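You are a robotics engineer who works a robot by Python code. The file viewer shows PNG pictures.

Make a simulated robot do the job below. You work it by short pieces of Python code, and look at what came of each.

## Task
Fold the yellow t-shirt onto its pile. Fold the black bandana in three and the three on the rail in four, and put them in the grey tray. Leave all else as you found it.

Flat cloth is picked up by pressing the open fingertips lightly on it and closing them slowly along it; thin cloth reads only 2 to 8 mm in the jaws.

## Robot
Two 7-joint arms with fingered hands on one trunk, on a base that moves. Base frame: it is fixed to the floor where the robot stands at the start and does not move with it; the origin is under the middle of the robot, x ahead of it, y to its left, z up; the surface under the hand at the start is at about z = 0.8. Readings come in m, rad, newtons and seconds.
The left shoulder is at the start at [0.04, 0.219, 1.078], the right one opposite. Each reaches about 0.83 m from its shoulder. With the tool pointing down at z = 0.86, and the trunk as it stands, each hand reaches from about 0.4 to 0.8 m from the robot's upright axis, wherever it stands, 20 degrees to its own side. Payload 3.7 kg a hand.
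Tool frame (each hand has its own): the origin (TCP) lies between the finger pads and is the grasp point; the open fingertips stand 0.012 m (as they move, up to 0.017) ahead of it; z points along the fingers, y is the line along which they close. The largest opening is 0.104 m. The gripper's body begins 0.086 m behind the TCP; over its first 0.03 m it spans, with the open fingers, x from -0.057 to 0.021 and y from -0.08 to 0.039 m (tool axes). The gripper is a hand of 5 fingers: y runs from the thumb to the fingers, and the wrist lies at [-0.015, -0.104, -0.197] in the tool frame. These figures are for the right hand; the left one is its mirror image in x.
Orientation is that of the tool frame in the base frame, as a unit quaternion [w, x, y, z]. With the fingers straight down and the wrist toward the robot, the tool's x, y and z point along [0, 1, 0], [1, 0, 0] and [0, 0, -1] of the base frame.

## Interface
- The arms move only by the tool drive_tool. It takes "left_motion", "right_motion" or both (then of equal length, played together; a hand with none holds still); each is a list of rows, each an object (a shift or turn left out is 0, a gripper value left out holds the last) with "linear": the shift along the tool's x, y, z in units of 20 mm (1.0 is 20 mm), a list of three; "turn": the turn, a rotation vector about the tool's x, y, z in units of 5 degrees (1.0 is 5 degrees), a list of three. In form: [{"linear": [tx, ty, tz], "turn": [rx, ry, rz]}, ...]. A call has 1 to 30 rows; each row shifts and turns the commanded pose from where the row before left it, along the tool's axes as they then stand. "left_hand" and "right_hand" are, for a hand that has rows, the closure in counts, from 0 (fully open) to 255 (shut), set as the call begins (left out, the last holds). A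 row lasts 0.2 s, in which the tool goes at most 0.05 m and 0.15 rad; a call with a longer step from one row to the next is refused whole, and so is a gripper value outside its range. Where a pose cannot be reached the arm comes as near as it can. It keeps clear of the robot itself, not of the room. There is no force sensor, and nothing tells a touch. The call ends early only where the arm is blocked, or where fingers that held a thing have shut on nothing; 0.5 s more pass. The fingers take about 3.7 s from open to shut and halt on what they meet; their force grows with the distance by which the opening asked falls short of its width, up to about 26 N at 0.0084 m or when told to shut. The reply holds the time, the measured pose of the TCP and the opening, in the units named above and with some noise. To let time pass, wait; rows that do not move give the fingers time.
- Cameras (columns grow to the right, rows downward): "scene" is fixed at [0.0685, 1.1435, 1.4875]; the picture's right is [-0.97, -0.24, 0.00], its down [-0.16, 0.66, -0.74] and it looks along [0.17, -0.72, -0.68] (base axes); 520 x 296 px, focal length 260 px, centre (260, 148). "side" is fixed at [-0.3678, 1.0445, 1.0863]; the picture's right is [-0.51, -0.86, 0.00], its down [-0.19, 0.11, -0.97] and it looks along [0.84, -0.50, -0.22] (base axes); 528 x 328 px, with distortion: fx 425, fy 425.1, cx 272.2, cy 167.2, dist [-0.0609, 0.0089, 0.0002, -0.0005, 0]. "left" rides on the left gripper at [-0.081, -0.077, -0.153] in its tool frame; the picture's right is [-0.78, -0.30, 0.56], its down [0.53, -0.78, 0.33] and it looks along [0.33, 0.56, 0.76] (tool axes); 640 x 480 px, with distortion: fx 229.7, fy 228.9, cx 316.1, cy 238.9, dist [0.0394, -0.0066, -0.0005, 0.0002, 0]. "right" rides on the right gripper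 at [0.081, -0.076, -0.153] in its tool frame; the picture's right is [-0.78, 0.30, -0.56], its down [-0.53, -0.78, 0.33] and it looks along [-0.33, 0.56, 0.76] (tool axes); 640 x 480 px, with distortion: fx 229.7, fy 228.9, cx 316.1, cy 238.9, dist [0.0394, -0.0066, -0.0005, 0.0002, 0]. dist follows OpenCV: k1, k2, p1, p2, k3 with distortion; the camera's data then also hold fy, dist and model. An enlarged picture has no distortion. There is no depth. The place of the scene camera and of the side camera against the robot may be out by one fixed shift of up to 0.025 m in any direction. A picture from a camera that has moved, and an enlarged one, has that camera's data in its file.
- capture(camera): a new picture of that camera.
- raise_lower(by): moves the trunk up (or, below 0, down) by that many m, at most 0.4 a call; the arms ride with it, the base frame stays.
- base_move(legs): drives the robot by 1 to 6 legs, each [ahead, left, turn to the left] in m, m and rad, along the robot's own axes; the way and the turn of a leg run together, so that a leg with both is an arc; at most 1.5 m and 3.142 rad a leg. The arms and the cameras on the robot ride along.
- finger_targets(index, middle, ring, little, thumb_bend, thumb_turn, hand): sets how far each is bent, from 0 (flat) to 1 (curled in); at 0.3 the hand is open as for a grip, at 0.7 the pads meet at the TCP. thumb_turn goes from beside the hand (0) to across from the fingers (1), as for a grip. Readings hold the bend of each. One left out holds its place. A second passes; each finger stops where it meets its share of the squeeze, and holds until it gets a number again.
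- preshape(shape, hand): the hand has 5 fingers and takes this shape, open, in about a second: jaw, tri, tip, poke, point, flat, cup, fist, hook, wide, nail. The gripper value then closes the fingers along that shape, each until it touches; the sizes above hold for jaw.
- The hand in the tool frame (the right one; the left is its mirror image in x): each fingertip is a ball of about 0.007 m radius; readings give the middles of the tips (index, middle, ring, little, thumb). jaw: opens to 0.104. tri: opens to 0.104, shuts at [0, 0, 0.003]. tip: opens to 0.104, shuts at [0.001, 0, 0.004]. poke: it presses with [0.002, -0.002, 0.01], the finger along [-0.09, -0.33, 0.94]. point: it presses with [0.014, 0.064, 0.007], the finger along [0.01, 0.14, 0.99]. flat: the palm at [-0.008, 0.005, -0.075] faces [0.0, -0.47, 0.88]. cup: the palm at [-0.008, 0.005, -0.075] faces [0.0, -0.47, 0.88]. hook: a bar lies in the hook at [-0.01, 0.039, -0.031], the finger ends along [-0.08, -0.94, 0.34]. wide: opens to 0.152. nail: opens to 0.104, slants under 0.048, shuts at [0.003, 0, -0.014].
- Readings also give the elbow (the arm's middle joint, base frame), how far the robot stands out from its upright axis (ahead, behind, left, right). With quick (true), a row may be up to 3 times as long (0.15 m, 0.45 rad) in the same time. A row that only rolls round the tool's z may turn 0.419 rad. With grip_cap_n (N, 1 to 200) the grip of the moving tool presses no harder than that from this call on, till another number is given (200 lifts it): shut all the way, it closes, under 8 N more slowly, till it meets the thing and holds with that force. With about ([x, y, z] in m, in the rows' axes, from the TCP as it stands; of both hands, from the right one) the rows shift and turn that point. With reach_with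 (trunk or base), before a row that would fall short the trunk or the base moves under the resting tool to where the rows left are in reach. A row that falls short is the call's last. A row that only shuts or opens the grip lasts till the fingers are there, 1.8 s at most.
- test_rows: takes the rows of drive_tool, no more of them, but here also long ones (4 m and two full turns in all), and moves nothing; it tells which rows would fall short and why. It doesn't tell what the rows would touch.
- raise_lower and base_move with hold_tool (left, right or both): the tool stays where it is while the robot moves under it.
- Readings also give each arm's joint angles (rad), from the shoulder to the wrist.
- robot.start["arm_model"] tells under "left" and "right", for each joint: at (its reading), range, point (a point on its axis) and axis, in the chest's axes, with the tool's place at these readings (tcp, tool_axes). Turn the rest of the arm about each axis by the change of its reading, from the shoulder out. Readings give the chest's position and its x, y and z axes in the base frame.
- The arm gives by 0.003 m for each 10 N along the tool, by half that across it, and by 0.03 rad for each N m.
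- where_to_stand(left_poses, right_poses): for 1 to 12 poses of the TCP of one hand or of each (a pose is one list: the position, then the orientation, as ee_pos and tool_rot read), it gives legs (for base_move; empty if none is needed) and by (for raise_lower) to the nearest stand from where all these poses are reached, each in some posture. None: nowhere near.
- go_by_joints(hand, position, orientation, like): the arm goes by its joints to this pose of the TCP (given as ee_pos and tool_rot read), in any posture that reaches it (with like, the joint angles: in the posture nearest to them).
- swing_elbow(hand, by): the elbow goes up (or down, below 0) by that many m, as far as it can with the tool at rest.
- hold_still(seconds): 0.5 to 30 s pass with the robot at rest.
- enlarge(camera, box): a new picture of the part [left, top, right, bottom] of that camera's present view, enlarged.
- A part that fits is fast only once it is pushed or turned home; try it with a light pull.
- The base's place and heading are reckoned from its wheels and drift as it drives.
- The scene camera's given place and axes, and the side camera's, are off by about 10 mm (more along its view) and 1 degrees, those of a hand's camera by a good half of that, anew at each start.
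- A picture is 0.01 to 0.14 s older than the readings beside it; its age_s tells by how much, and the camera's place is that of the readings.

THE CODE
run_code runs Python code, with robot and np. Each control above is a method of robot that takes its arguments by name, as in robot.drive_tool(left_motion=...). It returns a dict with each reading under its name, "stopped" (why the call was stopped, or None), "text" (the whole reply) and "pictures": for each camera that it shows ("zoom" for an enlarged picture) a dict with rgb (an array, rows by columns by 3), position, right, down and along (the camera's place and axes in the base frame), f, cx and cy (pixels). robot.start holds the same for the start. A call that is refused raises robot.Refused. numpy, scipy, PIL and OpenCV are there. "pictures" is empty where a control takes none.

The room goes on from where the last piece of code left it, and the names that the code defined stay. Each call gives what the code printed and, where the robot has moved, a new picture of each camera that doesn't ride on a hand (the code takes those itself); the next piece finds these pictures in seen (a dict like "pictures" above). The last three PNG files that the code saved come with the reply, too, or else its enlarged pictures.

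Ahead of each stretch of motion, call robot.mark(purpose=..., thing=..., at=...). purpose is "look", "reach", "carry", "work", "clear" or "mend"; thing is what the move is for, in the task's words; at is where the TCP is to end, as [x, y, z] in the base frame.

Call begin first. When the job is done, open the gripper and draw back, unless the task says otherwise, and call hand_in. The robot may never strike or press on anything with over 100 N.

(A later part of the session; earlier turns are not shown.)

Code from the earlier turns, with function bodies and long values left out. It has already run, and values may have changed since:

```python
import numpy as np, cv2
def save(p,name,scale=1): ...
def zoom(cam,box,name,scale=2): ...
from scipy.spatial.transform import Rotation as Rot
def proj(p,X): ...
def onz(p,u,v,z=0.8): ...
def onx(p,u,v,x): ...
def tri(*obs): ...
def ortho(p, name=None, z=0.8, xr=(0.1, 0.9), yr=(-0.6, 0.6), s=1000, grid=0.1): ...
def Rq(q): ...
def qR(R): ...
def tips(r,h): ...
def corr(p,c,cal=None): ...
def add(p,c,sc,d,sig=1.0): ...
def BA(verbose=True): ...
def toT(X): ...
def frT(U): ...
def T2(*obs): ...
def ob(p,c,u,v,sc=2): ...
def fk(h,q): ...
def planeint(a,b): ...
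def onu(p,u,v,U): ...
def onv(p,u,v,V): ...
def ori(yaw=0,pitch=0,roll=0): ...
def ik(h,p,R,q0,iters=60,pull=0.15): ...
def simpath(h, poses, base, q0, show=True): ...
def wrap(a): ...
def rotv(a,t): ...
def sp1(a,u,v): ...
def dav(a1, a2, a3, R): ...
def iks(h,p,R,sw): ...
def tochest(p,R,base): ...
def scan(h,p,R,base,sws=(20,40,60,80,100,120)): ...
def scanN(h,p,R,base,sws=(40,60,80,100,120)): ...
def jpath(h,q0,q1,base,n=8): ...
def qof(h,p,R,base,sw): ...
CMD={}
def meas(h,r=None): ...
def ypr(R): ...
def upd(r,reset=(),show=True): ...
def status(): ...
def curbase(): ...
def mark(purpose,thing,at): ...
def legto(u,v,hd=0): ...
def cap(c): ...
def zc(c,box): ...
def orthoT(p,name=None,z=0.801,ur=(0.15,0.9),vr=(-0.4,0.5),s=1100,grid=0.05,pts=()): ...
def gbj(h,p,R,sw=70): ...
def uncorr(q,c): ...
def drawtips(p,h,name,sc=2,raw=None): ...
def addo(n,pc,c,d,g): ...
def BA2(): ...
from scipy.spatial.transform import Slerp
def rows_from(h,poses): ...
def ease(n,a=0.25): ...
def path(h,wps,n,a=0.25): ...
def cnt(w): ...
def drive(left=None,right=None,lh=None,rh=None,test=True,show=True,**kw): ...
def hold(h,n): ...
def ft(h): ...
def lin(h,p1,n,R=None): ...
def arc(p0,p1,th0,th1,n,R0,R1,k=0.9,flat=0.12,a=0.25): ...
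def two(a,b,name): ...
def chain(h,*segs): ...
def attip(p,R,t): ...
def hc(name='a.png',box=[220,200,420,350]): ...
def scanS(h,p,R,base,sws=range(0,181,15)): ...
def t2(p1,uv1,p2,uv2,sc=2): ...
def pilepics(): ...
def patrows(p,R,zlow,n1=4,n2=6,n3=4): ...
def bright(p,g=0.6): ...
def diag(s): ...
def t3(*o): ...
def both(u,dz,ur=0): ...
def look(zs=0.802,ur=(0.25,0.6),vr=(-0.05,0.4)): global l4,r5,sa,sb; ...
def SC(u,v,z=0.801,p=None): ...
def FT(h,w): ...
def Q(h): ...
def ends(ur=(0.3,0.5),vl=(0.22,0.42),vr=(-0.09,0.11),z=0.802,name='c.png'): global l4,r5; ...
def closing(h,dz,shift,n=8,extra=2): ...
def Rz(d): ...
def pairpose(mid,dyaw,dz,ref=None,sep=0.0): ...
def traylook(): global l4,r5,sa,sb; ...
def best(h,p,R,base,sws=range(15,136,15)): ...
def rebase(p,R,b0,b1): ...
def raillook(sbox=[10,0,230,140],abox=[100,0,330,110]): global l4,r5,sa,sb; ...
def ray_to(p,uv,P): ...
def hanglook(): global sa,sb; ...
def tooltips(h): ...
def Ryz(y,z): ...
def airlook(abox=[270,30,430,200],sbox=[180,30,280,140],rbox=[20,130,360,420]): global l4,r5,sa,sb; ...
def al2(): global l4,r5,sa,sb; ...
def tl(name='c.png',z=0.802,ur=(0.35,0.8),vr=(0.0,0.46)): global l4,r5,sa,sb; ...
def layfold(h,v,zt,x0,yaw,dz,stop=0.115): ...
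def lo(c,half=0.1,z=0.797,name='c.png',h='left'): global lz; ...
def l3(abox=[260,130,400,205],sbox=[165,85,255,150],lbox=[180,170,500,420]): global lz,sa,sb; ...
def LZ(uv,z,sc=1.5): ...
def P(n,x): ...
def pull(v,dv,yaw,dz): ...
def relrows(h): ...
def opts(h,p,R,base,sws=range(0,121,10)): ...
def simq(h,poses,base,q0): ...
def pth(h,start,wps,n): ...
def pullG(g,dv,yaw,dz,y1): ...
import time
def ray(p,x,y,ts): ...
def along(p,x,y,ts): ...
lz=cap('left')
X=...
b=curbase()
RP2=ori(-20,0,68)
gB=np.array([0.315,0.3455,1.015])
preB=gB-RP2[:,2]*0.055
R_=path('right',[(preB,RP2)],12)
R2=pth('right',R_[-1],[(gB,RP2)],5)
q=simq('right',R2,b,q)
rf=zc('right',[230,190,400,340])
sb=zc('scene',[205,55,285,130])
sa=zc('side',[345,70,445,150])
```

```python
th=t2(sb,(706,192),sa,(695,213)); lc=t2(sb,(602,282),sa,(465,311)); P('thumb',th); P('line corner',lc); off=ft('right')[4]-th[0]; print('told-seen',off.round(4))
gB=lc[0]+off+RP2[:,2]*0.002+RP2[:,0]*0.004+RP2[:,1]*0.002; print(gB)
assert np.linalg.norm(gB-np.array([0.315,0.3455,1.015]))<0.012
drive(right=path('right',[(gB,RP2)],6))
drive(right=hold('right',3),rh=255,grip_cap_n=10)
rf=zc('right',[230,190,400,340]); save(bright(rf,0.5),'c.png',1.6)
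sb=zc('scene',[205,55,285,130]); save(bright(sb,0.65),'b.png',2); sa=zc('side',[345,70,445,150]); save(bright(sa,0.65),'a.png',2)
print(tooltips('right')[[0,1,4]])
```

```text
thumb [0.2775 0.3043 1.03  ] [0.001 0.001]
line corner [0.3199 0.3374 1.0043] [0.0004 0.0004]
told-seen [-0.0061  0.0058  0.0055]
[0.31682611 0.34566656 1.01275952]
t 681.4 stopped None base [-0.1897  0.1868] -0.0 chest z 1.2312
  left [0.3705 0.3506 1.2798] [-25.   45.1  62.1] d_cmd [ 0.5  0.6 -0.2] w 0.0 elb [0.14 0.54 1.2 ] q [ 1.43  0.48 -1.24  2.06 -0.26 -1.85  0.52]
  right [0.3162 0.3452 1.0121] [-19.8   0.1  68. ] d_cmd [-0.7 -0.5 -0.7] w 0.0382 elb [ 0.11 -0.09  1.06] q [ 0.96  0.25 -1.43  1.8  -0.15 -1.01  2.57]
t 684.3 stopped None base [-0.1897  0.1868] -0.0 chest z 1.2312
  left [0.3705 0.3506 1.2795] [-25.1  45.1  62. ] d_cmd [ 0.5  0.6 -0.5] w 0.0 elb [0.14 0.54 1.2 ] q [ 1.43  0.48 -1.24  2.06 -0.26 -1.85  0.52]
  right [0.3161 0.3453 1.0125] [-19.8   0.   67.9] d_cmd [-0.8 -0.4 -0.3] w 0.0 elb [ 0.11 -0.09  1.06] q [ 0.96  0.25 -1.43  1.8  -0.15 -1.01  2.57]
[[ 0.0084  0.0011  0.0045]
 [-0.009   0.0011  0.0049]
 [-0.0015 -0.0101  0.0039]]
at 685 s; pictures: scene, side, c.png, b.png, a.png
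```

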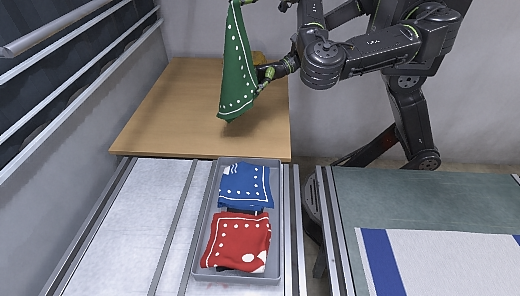

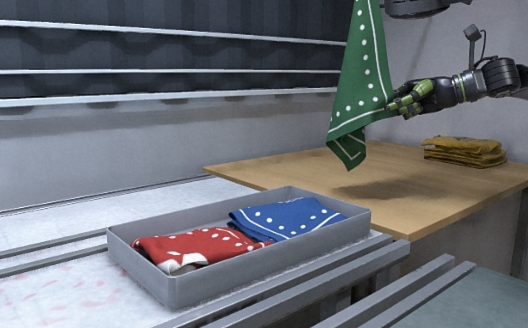

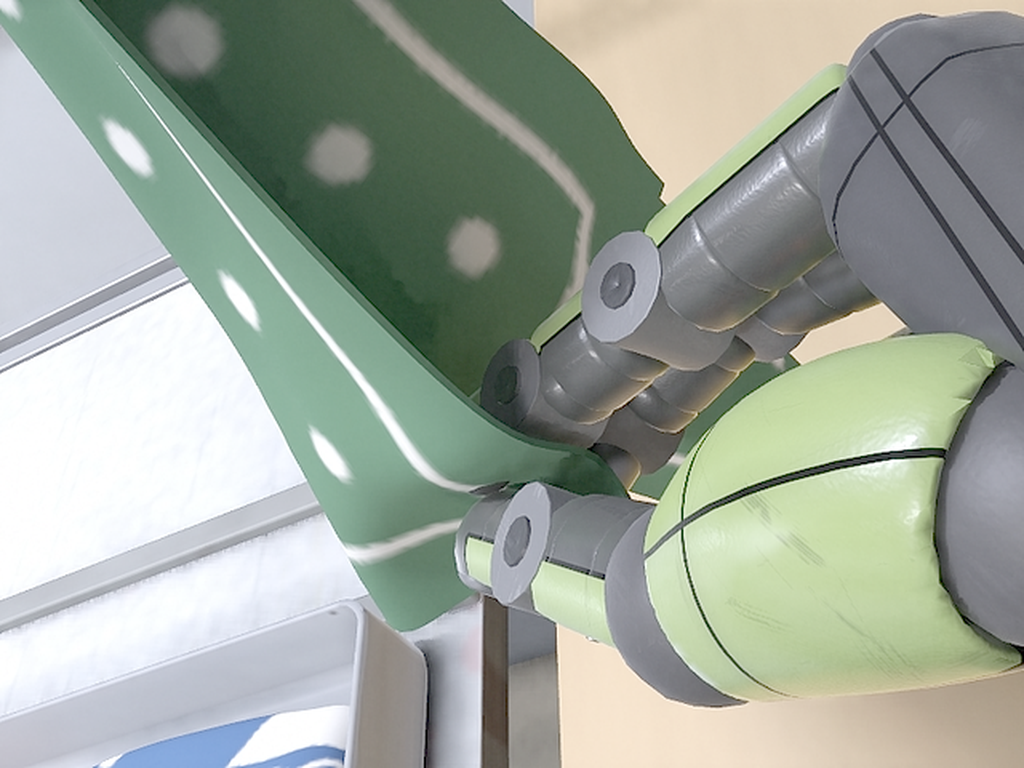

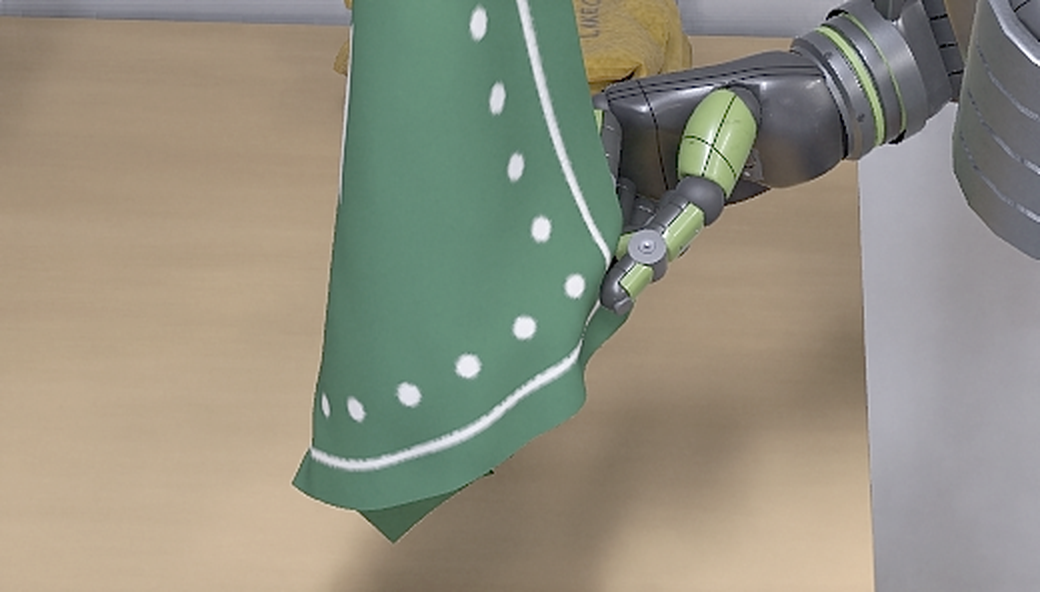

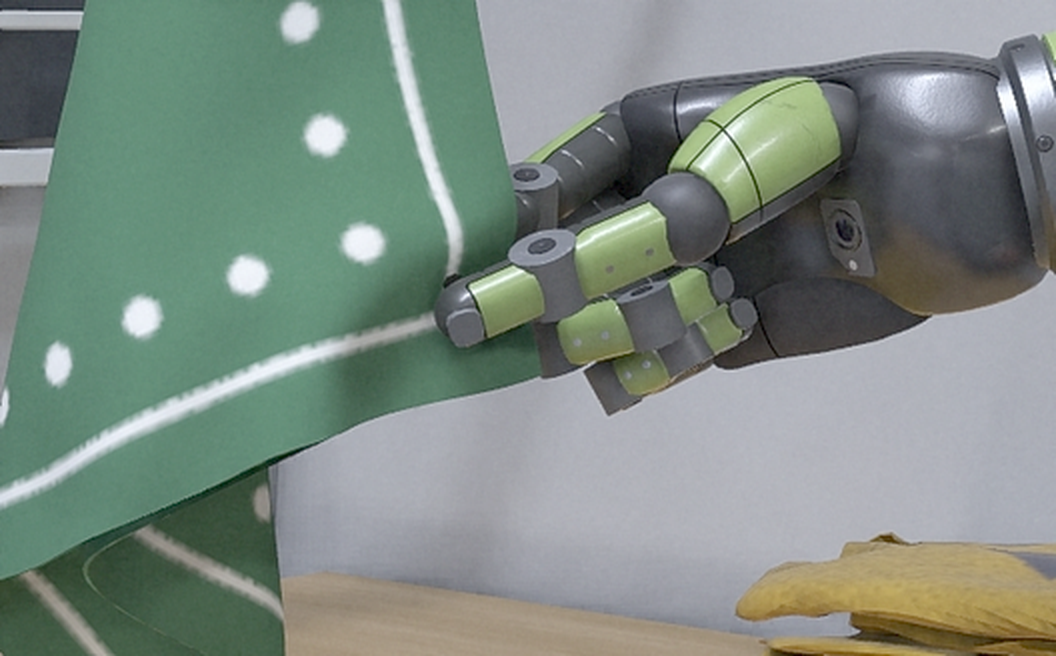

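```python
b=curbase(); RLh=ori(-68,50); RRh=ori(4,-8)
n=22
pl0,Rl0=CMD['left']; pr0,Rr0=CMD['right']
m0=(pl0+pr0)/2; e0=pl0-pr0; D0=np.linalg.norm(e0)
pl1=np.array([0.448,0.372,1.130]); pr1=np.array([0.435,0.110,1.143]); m1=(pl1+pr1)/2; e1=pl1-pr1; D1=np.linalg.norm(e1)
sl=Slerp([0,1],Rot.from_matrix(np.array([Rl0,RLh]))); sr=Slerp([0,1],Rot.from_matrix(np.array([Rr0,RRh])))
om=np.arccos(e0@e1/D0/D1); L=[];R_=[]
for t in ease(n,0.25):
    t=min(t,1); e=(np.sin((1-t)*om)*e0/D0+np.sin(t*om)*e1/D1)/np.sin(om)
    D=D0+(D1-D0)*t-0.018*np.sin(np.pi*t)**0.7 if t<1 else D1
    m=m0+(m1-m0)*t+np.array([0,0,0.055*np.sin(np.pi*t)])
    L.append((m+e*D/2,sl(t).as_matrix())); R_.append((m-e*D/2,sr(t).as_matrix()))
print(D0,D1,[ (L[i][0].round(3),R_[i][0].round(3)) for i in (5,10,15)])
qL=simq('left',L,b,Q('left')); qR=simq('right',R_,b,Q('right'))
print(robot.test_rows(left_motion=rows_from('left',L),right_motion=rows_from('right',R_))['text'][:200])
def layback(h,start,v,zt,x0,Rs,dz):
    s1=[([x0-0.055,v,zt-0.008],Rs[0]),([x0-0.160,v,zt-0.085],Rs[1]),([x0-0.255,v,zt-0.180],Rs[2])]
    s2=[([x0-0.185,v,0.885+dz],Rs[3]),([x0-0.115,v,0.855+dz],Rs[4])]
    a=pth(h,start,s1,16); return a+pth(h,a[-1],s2,13)
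L2=layback('left',L[-1],0.372,1.105,0.44,[ori(-68,50),ori(-70,50),ori(-72,50),ori(-72,42),ori(-72,34)],0)
R2=layback('right',R_[-1],0.11,1.117,0.435,[ori(4,-8),ori(4,-10),ori(4,-12),ori(4,-20),ori(4,-25)],0.012)
L3=pth('left',L2[-1],[((0.392,0.376,0.825),ori(-72,28))],6); R3=pth('right',R2[-1],[((0.388,0.10,0.836),ori(4,-28))],6)
simq('left',L2+L3,b,qL); simq('right',R2+R3,b,qR)
```

```text
0.2725136958967915 0.26264424608203396 [(array([0.391, 0.37 , 1.297]), array([0.339, 0.278, 1.062])), (array([0.414, 0.385, 1.28 ]), array([0.371, 0.204, 1.113])), (array([0.434, 0.384, 1.21 ]), array([0.405, 0.145, 1.137]))]
  left err 0.000 margin 0.20 elb v 0.546..0.668 z>=1.116 wr z>=1.177 qend [ 1.06  0.61 -0.58  0.98  2.23 -1.16 -1.27] elbend [0.09 0.58 1.12]
  right err 0.000 margin 0.50 elb v -0.167..-0.089 z>=1.052 wr z>=1.081 qend [ 1.73  0.31 -1.43  1.14  1.28 -1.44  0.75] elbend [ 0.16 -0.11  1.28]
every row is in reach
left fingertips at the last pose, as now bent (base frame): [[0.378, 0.433, 1.127], [0.393, 0.439, 1.128], [0.378, 0.497, 1.169], [0.386, 0.506, 1.171], [0.384, 0.442, 1.12]]
rig
  left err 0.000 margin 0.63 elb v 0.523..0.630 z>=0.975 wr z>=0.950 qend [ 0.75  0.39 -0.4   0.66  1.74 -1.27 -1.67] elbend [0.07 0.52 1.03]
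  right err 0.000 margin 0.28 elb v -0.200..-0.069 z>=1.145 wr z>=1.059 qend [ 1.3   0.19 -1.67  0.82  1.38 -1.15  0.62] elbend [ 0.15 -0.07  1.15]
at 685 s; pictures: scene, side
```

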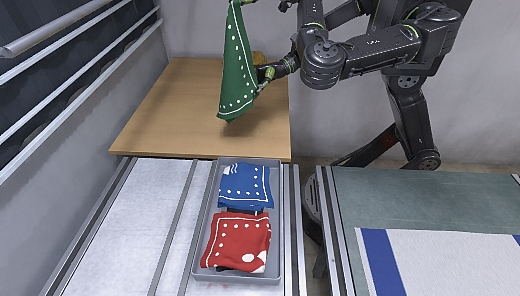

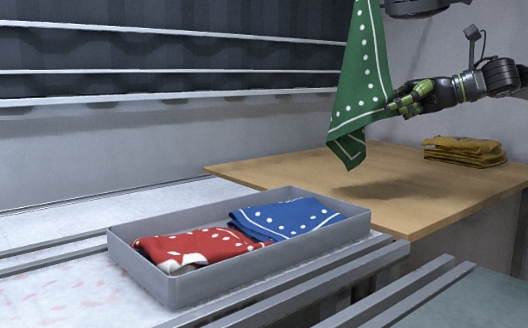

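```python
mark('carry','green bandana, spread it over the table',L[-1][0])
drive(left=L,right=R_)
time.sleep(2)
sa=zc('side',[250,20,500,210]); save(bright(sa,0.75),'a.png',2); sb=zc('scene',[150,20,330,160]); save(bright(sb,0.75),'b.png',2); l4,r5=hc('c.png',[190,170,470,380])
```

```text
t 689.9 stopped None base [-0.1897  0.1868] -0.0 chest z 1.2305
  left [0.4493 0.3716 1.1305] [-68.4  50.1   0.5] d_cmd [ 1.3 -0.4  0.5] w 0.0 elb [0.09 0.59 1.12] q [ 1.09  0.65 -0.68  1.    2.32 -1.12 -1.29]
  right [0.4351 0.1112 1.1427] [ 4.2 -8.2  0.1] d_cmd [ 0.1  1.2 -0.3] w 0.0 elb [ 0.15 -0.11  1.3 ] q [ 1.81  0.33 -1.56  1.14  1.4  -1.37  0.76]
at 693 s; pictures: scene, side, a.png, b.png, c.png
```

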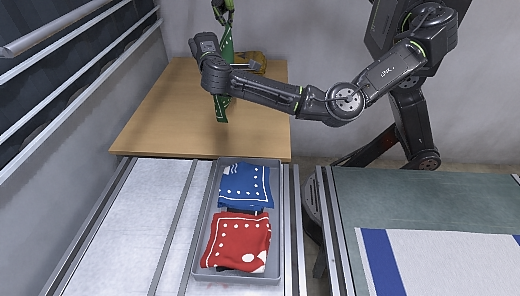

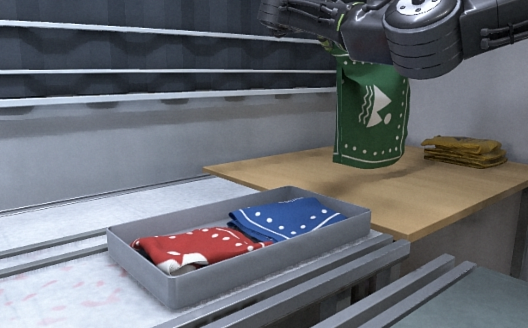

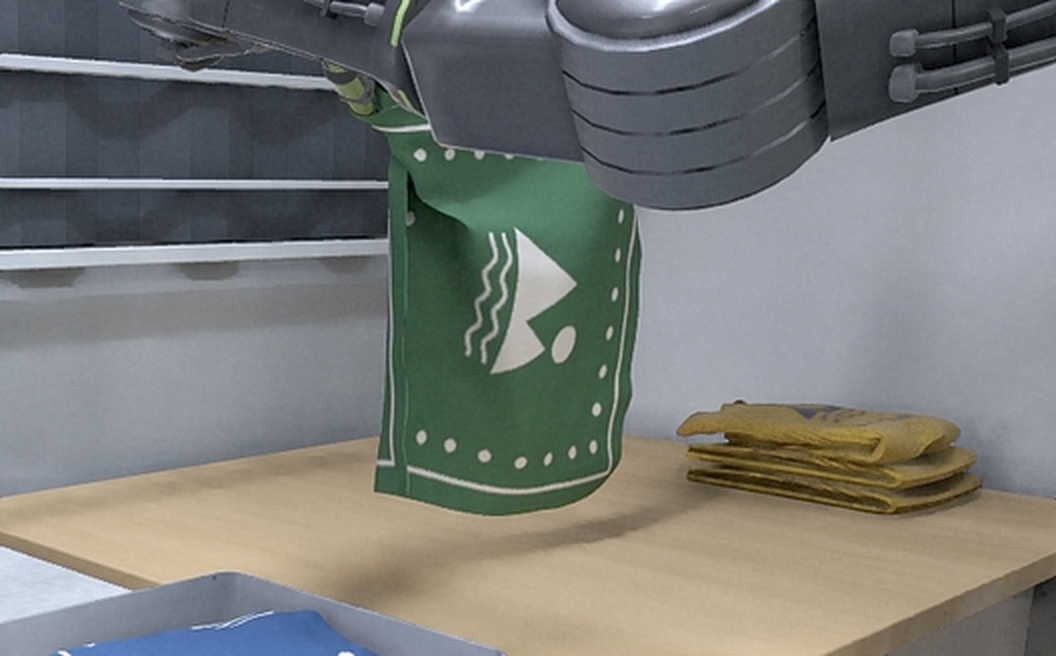

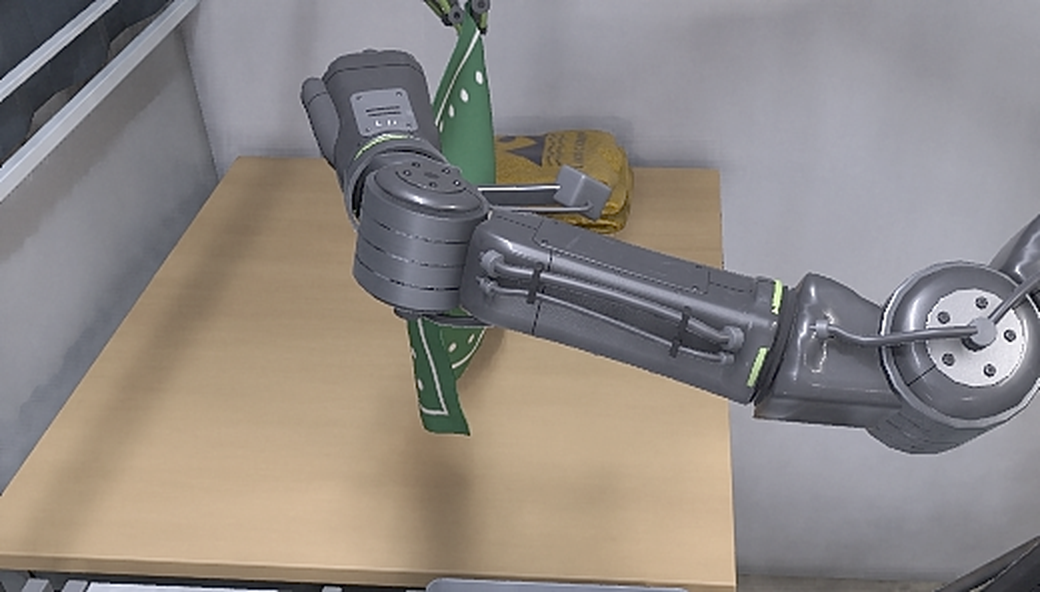

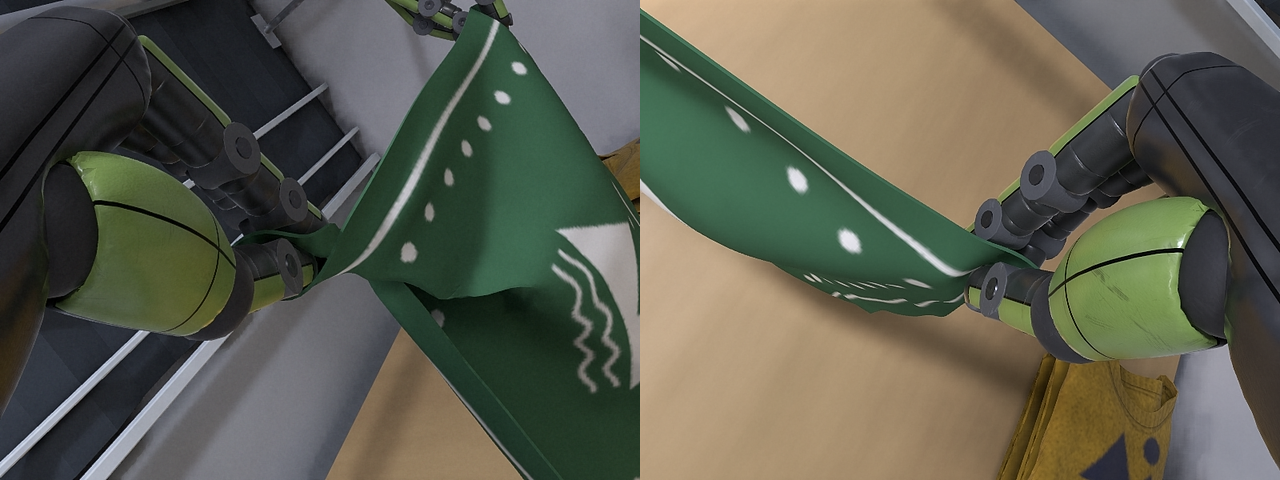

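```python
b=curbase()
for y,pt in ((90,-45),(100,-45),(110,-45),(100,-30),(80,-40)):
    print(y,pt,[best('left',p,ori(y,pt),b,range(15,166,15)) for p in ((0.215,0.375,1.13),(0.37,0.375,1.02),(0.46,0.375,0.93),(0.33,0.375,0.86),(0.27,0.375,0.835))])
for pt in (-5,5,15): print('R',pt,[best('right',p,ori(4,pt),b) for p in ((0.225,0.11,1.14),(0.28,0.11,1.11))])
for yE in (90,100):
  for mid in ([((0.40,0.374,1.135),ori(-30,15)),((0.33,0.375,1.14),ori(20,-15)),((0.27,0.375,1.135),ori(60,-35))],[((0.40,0.374,1.135),ori(-20,40)),((0.33,0.375,1.14),ori(30,10)),((0.27,0.375,1.135),ori(65,-25))]):
    L=path('left',mid+[((0.215,0.375,1.13),ori(yE,-45))],30,a=0.12)
    q=simq('left',L,b,Q('left'))
    try: print(robot.test_rows(left_motion=rows_from('left',L))['text'][:200].split('\n')[0])
    except Exception as ex: print(ex)
print(max(np.linalg.norm(r_['turn']) for r_ in rows_from('left',L))*np.radians(5))
```

```text
90 -45 ['D0.37 m0.48@105', 'D0.50 m0.66@105', 'D0.60 m0.50@105', 'D0.49 m0.76@90', 'D0.44 m0.63@90']
100 -45 ['D0.35 m0.32@105', 'D0.49 m0.62@105', 'D0.59 m0.65@105', 'D0.48 m0.59@75', 'D0.43 m0.48@75']
110 -45 ['D0.34 m0.11@120', 'D0.48 m0.40@105', 'D0.58 m0.72@105', 'D0.47 m0.45@60', 'D0.42 m0.37@60']
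100 -30 ['D0.37 m0.28@120', 'D0.50 m0.49@105', 'D0.60 m0.54@105', 'D0.48 m0.40@90', 'D0.44 m0.34@75']
80 -40 ['D0.37 m0.52@105', 'D0.51 m0.61@105', 'D0.61 m0.36@120', 'D0.49 m0.70@90', 'D0.45 m0.73@90']
R -5 ['D0.33 m0.38@120', 'D0.37 m0.54@105']
R 5 ['D0.29 m0.24@135', 'D0.33 m0.40@120']
R 15 ['D0.26 m0.11@135', 'D0.30 m0.27@120']
  left err 0.000 margin 0.22 elb v 0.596..0.670 z>=1.122 wr z>=1.183 qend [ 1.99  1.02 -1.71  1.99  1.94 -1.57  2.55] elbend [0.02 0.67 1.3 ]
every row is in reach
  left err 0.000 margin 0.00 elb v 0.578..0.674 z>=1.109 wr z>=1.179 qend [ 1.88  1.03 -1.58  1.99  1.91 -1.62  2.57] elbend [0.03 0.67 1.29]
every row is in reach
  left err 0.000 margin 0.22 elb v 0.596..0.672 z>=1.122 wr z>=1.183 qend [ 2.04  1.03 -1.75  2.04  1.94 -1.54  2.75] elbend [0.02 0.67 1.31]
every row is in reach
  left err 0.000 margin 0.00 elb v 0.579..0.675 z>=1.109 wr z>=1.179 qend [ 1.93  1.04 -1.62  2.04  1.91 -1.59  2.77] elbend [0.02 0.67 1.29]
every row is in reach
0.1251791037806832
at 693 s; pictures: scene, side
```

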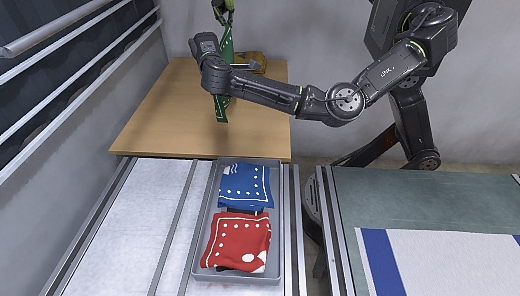

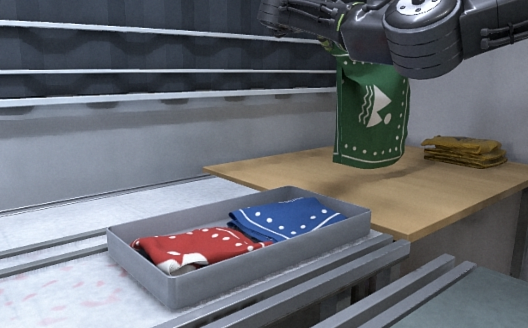

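```python
L=path('left',[((0.40,0.372,1.135),ori(-30,15)),((0.335,0.373,1.14),ori(20,-15)),((0.275,0.374,1.135),ori(60,-35)),((0.222,0.376,1.130),ori(95,-45))],30,a=0.12)
R_=[(np.array([0.435+(0.232-0.435)*(0.448-p[0])/(0.448-0.222),0.110,1.143+(p[2]-1.130)]),ori(4,-8+8*k/29)) for k,(p,_) in enumerate(L)]
simq('left',L,b,Q('left')); simq('right',R_,b,Q('right'))
mark('carry','green bandana, untwist and bring it near',L[-1][0])
drive(left=L,right=R_)
time.sleep(2)
sa=zc('side',[300,0,528,230]); save(bright(sa,0.75),'a.png',2); sb=zc('scene',[190,10,370,170]); save(bright(sb,0.75),'b.png',2); l4,r5=hc('c.png',[190,170,470,380])
```

```text
left err 0.000 margin 0.22 elb v 0.592..0.669 z>=1.122 wr z>=1.183 qend [ 2.01  1.02 -1.73  1.99  1.94 -1.55  2.63] elbend [0.02 0.67 1.31]
  right err 0.000 margin 0.33 elb v -0.204..-0.112 z>=1.302 wr z>=1.340 qend [ 2.01  0.65 -1.63  2.18  1.33 -1.47  1.49] elbend [ 0.09 -0.2   1.34]
t 700.2 stopped None base [-0.1897  0.1868] -0.0 chest z 1.2311
  left [0.223  0.375  1.1297] [ 95. -45.   0.] d_cmd [ 1.  -1.  -0.3] w 0.0 elb [0.03 0.67 1.27] q [ 1.78  1.01 -1.44  1.98  1.86 -1.68  2.68]
  right [0.2315 0.1094 1.1436] [ 4.2  0.  -0.4] d_cmd [-0.5 -0.6  0.6] w 0.0 elb [ 0.1  -0.2   1.32] q [ 1.92  0.65 -1.54  2.18  1.3  -1.54  1.46]
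at 701 s; pictures: scene, side, a.png, b.png, c.png
```

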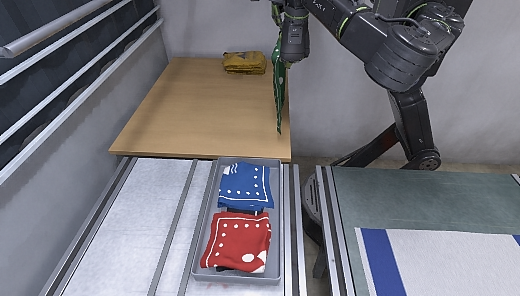

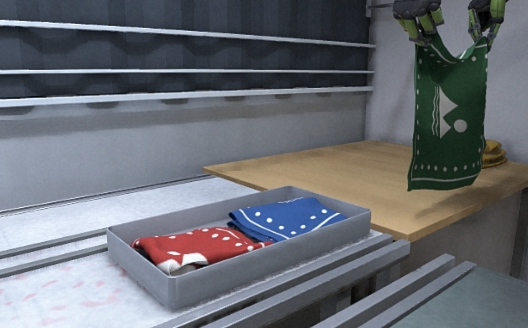

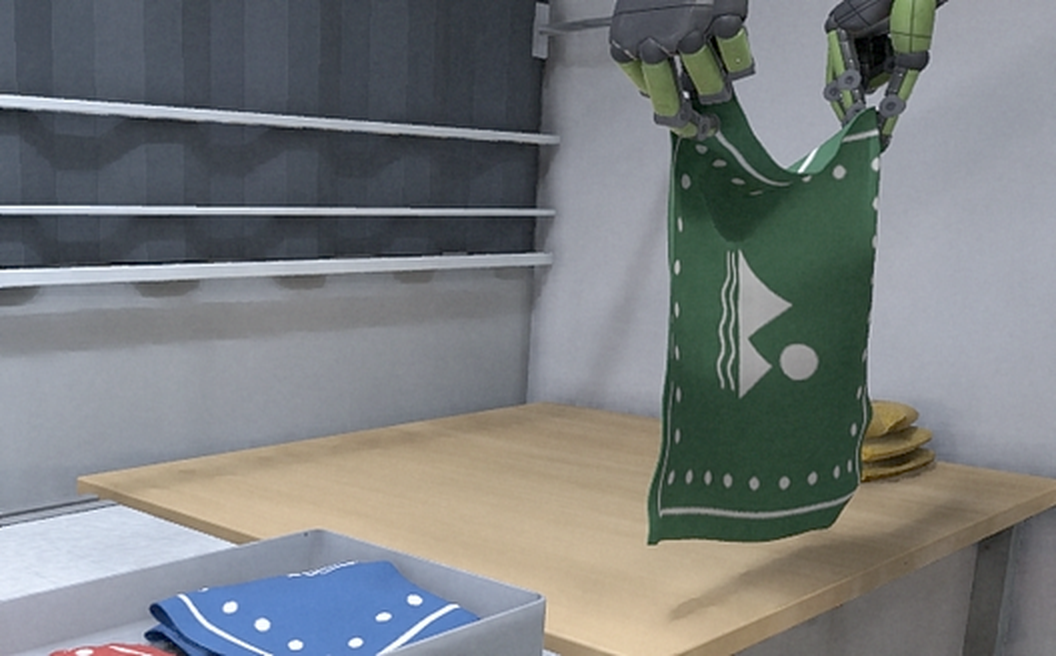

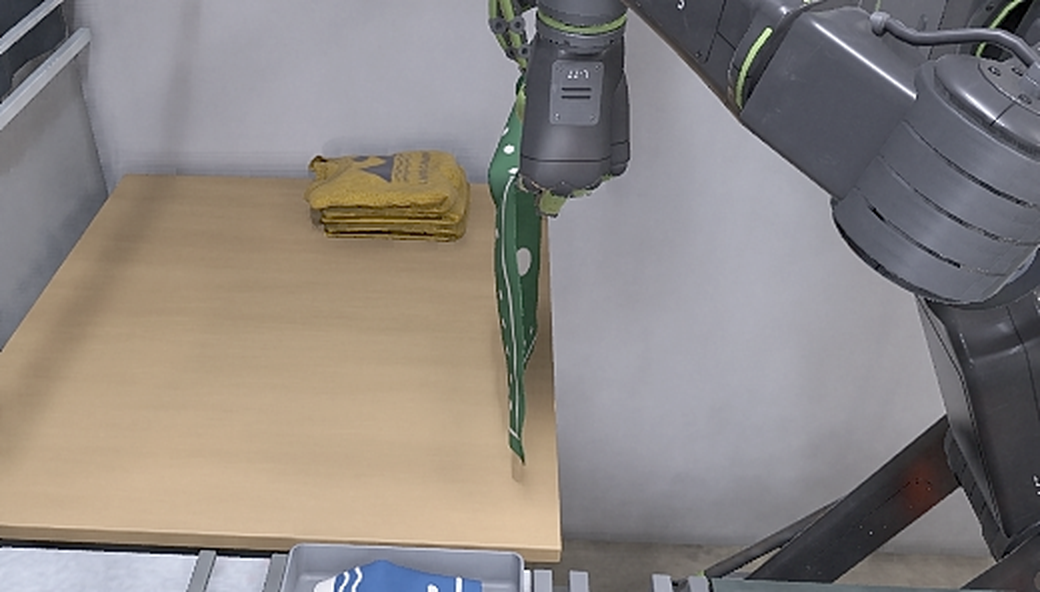

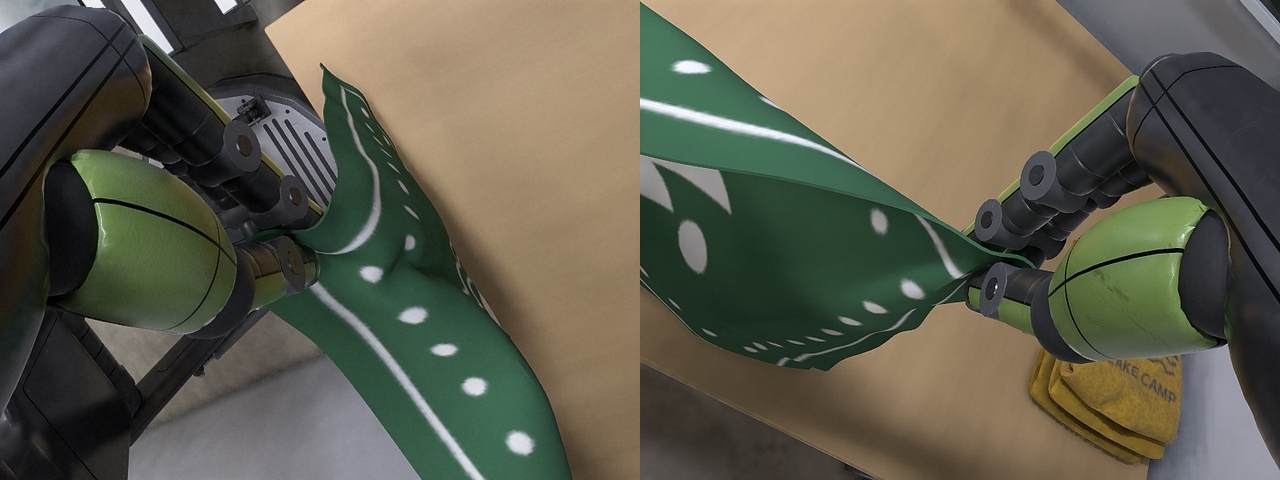

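```python
P('L corner',t2(sb,(524,464),sa,(648,544))); P('L line',t2(sb,(512,432),sa,(661,514))); P('sun',t2(sb,(524,261),sa,(799,362)))
P('L corner l4',T2((l4,322,65),(sa,324,272)))
print('hem mid at u=.215',onu(sa,760/2,541/2,0.215).round(3),' R at u=.24',onu(sa,838/2,522/2,0.235).round(3),onu(sa,859/2,485/2,0.25).round(3))
rf=zc('right',[250,270,350,350]); save(bright(rf,0.6),'c.png',1.2)
for n,xy in (('R line',(782-640,363)),): print(n,T2((r5,*xy),(sa,845/2,500/2)))
```

```text
L corner [0.224  0.3959 0.86  ] [0.0005 0.0005]
L line [0.2365 0.362  0.8722] [0.0002 0.0002]
sun [0.2317 0.1919 0.9652] [0.0008 0.0008]
L corner l4 [0.2163 0.402  0.8629] [0.0039 0.0039]
hem mid at u=.215 [0.215 0.26  0.839]  R at u=.24 [0.235 0.084 0.819] [0.25  0.015 0.838]
R line (array([0.2211, 0.0957, 0.8419]), [0.0051, 0.0051])
at 701 s; pictures: c.png
```

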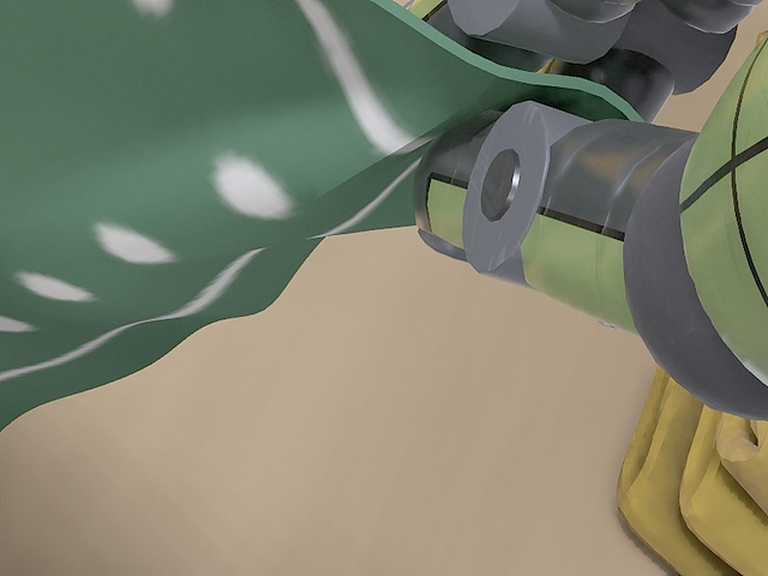

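```python
RLf=ori(95,-45); xl,xr=0.222,0.232; vl,vr=0.376,0.104
L=chain('left',([((xl+0.012,vl,1.086),RLf),((xl+0.055,vl,1.062),RLf),((xl+0.150,vl,0.990),RLf),((xl+0.228,vl,0.912),ori(97,-45))],18),([((xl+0.195,vl,0.880),ori(95,-45)),((xl+0.125,vl,0.855),ori(92,-45))],11))
R_=chain('right',([((xr+0.012,vr,1.136),ori(4,2)),((xr+0.055,vr,1.113),ori(4,8)),((xr+0.160,vr,1.040),ori(4,14)),((xr+0.250,vr,0.948),ori(4,18))],18),([((xr+0.195,vr,0.895),ori(4,30)),((xr+0.118,vr,0.865),ori(4,42))],11))
# same timing for both hands at the touchdown
print([(L[i][0][[0,2]].round(3).tolist(),R_[i][0][[0,2]].round(3).tolist()) for i in range(2,12,1)])
print(max(np.linalg.norm(a[0]-c[0]+[0,0,0.02]) for a,c in zip(L,R_)))
qL=simq('left',L,b,Q('left')); qR=simq('right',R_,b,Q('right'))
print(robot.test_rows(left_motion=rows_from('left',L),right_motion=rows_from('right',R_))['text'][:100])
```

```text
[([0.229, 1.095], [0.259, 1.128]), ([0.237, 1.082], [0.276, 1.119]), ([0.256, 1.072], [0.295, 1.108]), ([0.278, 1.061], [0.313, 1.097]), ([0.296, 1.049], [0.332, 1.085]), ([0.314, 1.036], [0.35, 1.072]), ([0.332, 1.023], [0.367, 1.06]), ([0.349, 1.009], [0.385, 1.046]), ([0.366, 0.995], [0.401, 1.032]), ([0.383, 0.98], [0.417, 1.018])]
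0.27524994595302194
  left err 0.000 margin 0.34 elb v 0.514..0.671 z>=1.176 wr z>=1.068 qend [ 1.37  0.69 -1.8   1.33  1.62 -1.1   2.23] elbend [0.11 0.6  1.18]
  right err 0.000 margin 0.33 elb v -0.210..-0.141 z>=1.075 wr z>=0.942 qend [ 1.    0.56 -1.85  1.75 -0.56 -1.28  1.97] elbend [ 0.08 -0.18  1.07]
every row is in reach
left fingertips at the last pose, as now bent (base frame): [[0.293, 0.425, 0.
at 701 s; pictures: scene, side
```

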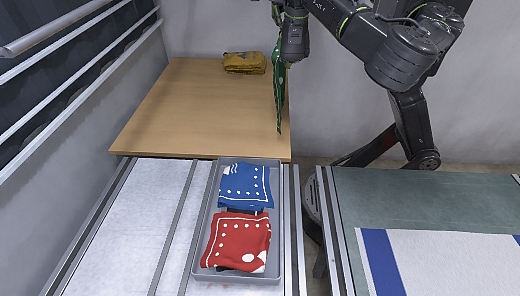

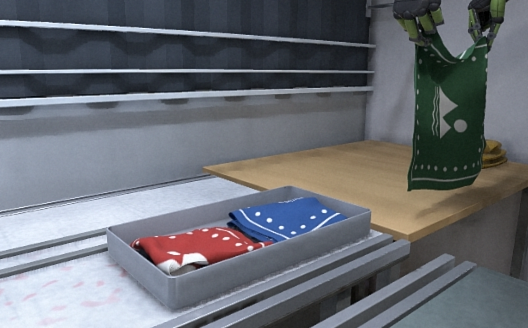

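```python
L=chain('left',([((xl+0.003,vl,1.090),RLf)],3,0.4),([((xl+0.055,vl,1.062),RLf),((xl+0.150,vl,0.990),RLf),((xl+0.228,vl,0.912),ori(97,-45))],16),([((xl+0.195,vl,0.880),ori(95,-45)),((xl+0.125,vl,0.855),ori(92,-45))],11))
R_=chain('right',([((xr+0.002,vr,1.141),ori(4,1))],3,0.4),([((xr+0.055,vr,1.113),ori(4,8)),((xr+0.160,vr,1.040),ori(4,14)),((xr+0.250,vr,0.948),ori(4,18))],16),([((xr+0.195,vr,0.895),ori(4,30)),((xr+0.118,vr,0.865),ori(4,42))],11))
mark('work','green bandana, first fold',L[-1][0])
drive(left=L,right=R_)
def tl2():
    global sa,sb,l4,r5
    sa=zc('side',[290,125,500,235]); sb=zc('scene',[185,75,315,165]); l4=cap('left'); r5=cap('right')
    save(bright(sa,0.7),'a.png',2); save(bright(sb,0.7),'b.png',2)
    two(orthoT(bright(l4,0.7),z=0.797,ur=(0.19,0.52),vr=(0.02,0.46),s=1400,pts=ft('left')),orthoT(bright(r5,0.7),z=0.810,ur=(0.19,0.52),vr=(0.02,0.46),s=1400,pts=ft('right')),'c.png')
tl2()
```

```text
t 707.4 stopped None base [-0.1897  0.1868] -0.0 chest z 1.2305
  left [0.3484 0.3744 0.8543] [ 92.2 -45.1   0. ] d_cmd [ 1.4 -1.6 -0.7] w 0.0 elb [0.1  0.6  1.16] q [ 1.31  0.69 -1.67  1.33  1.55 -1.17  2.24]
  right [0.3494 0.1033 0.8661] [ 3.8 42.   0. ] d_cmd [-0.6 -0.7  1.1] w 0.0 elb [ 0.08 -0.18  1.08] q [ 1.    0.56 -1.86  1.76 -0.56 -1.28  1.97]
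at 707 s; pictures: scene, side, a.png, b.png, c.png
```

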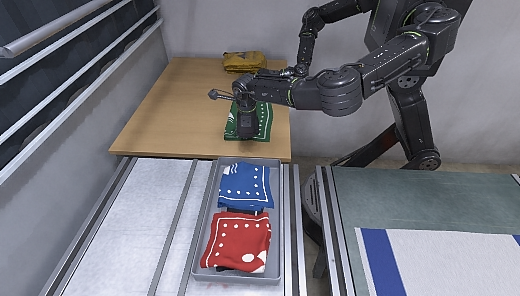

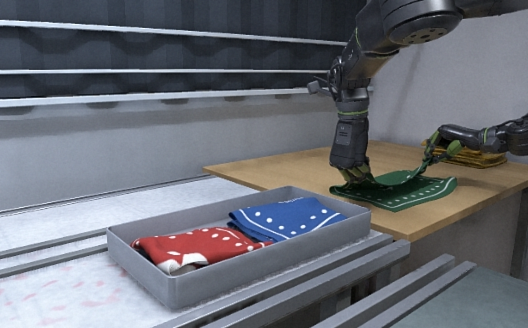

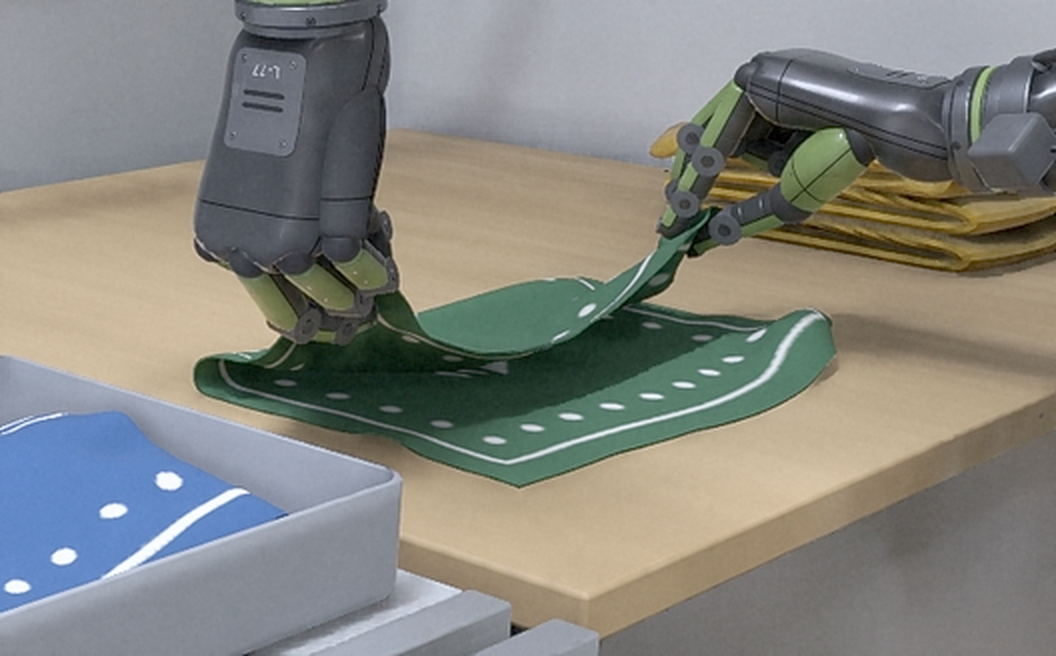

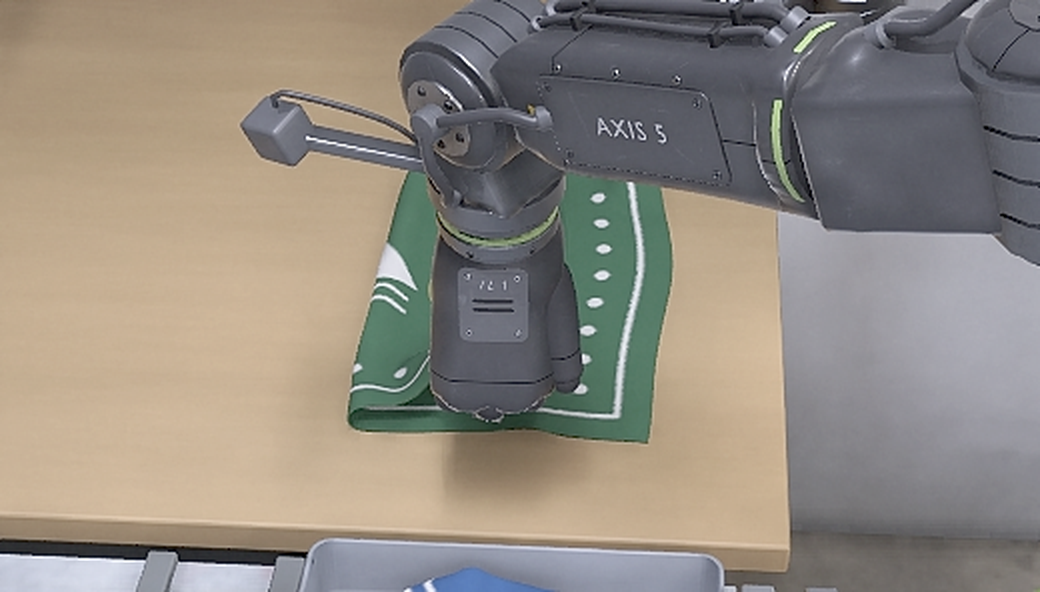

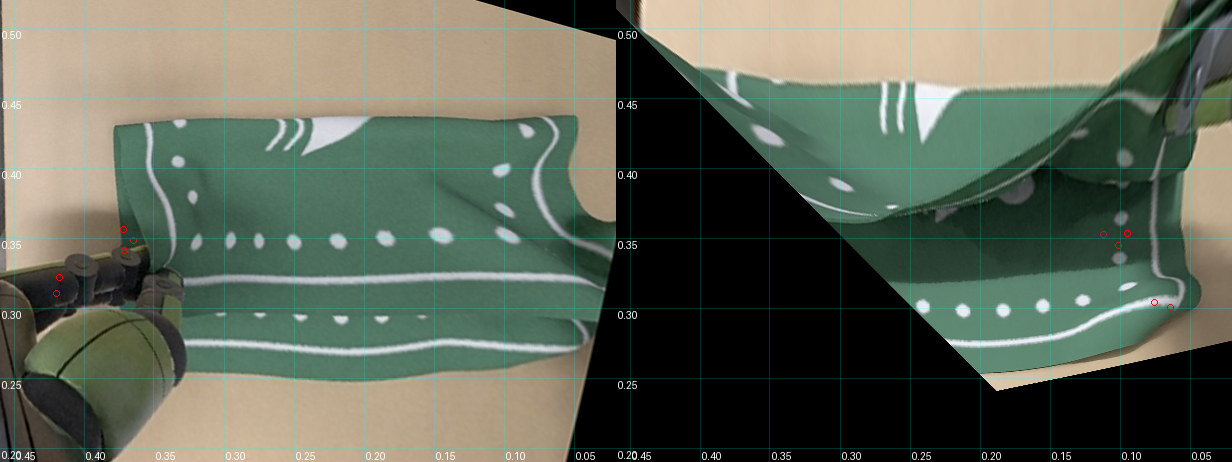

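```python
sa=zc('side',[420,165,480,203]); save(bright(sa,0.6),'a.png',2)
rf=zc('right',[230,270,350,400]); save(bright(rf,0.55),'b.png',1.5)
X=frT([0.27,0.075,0.805]); c=proj(l4,X); print(c)
lz=zc('left',[int(c[0])-40,int(c[1])-40,int(c[0])+40,min(480,int(c[1])+30)]); save(bright(lz,0.55),'c.png',1.5)
```

```text
[407.15932832 468.16909021]
at 707 s; pictures: a.png, b.png, c.png
```

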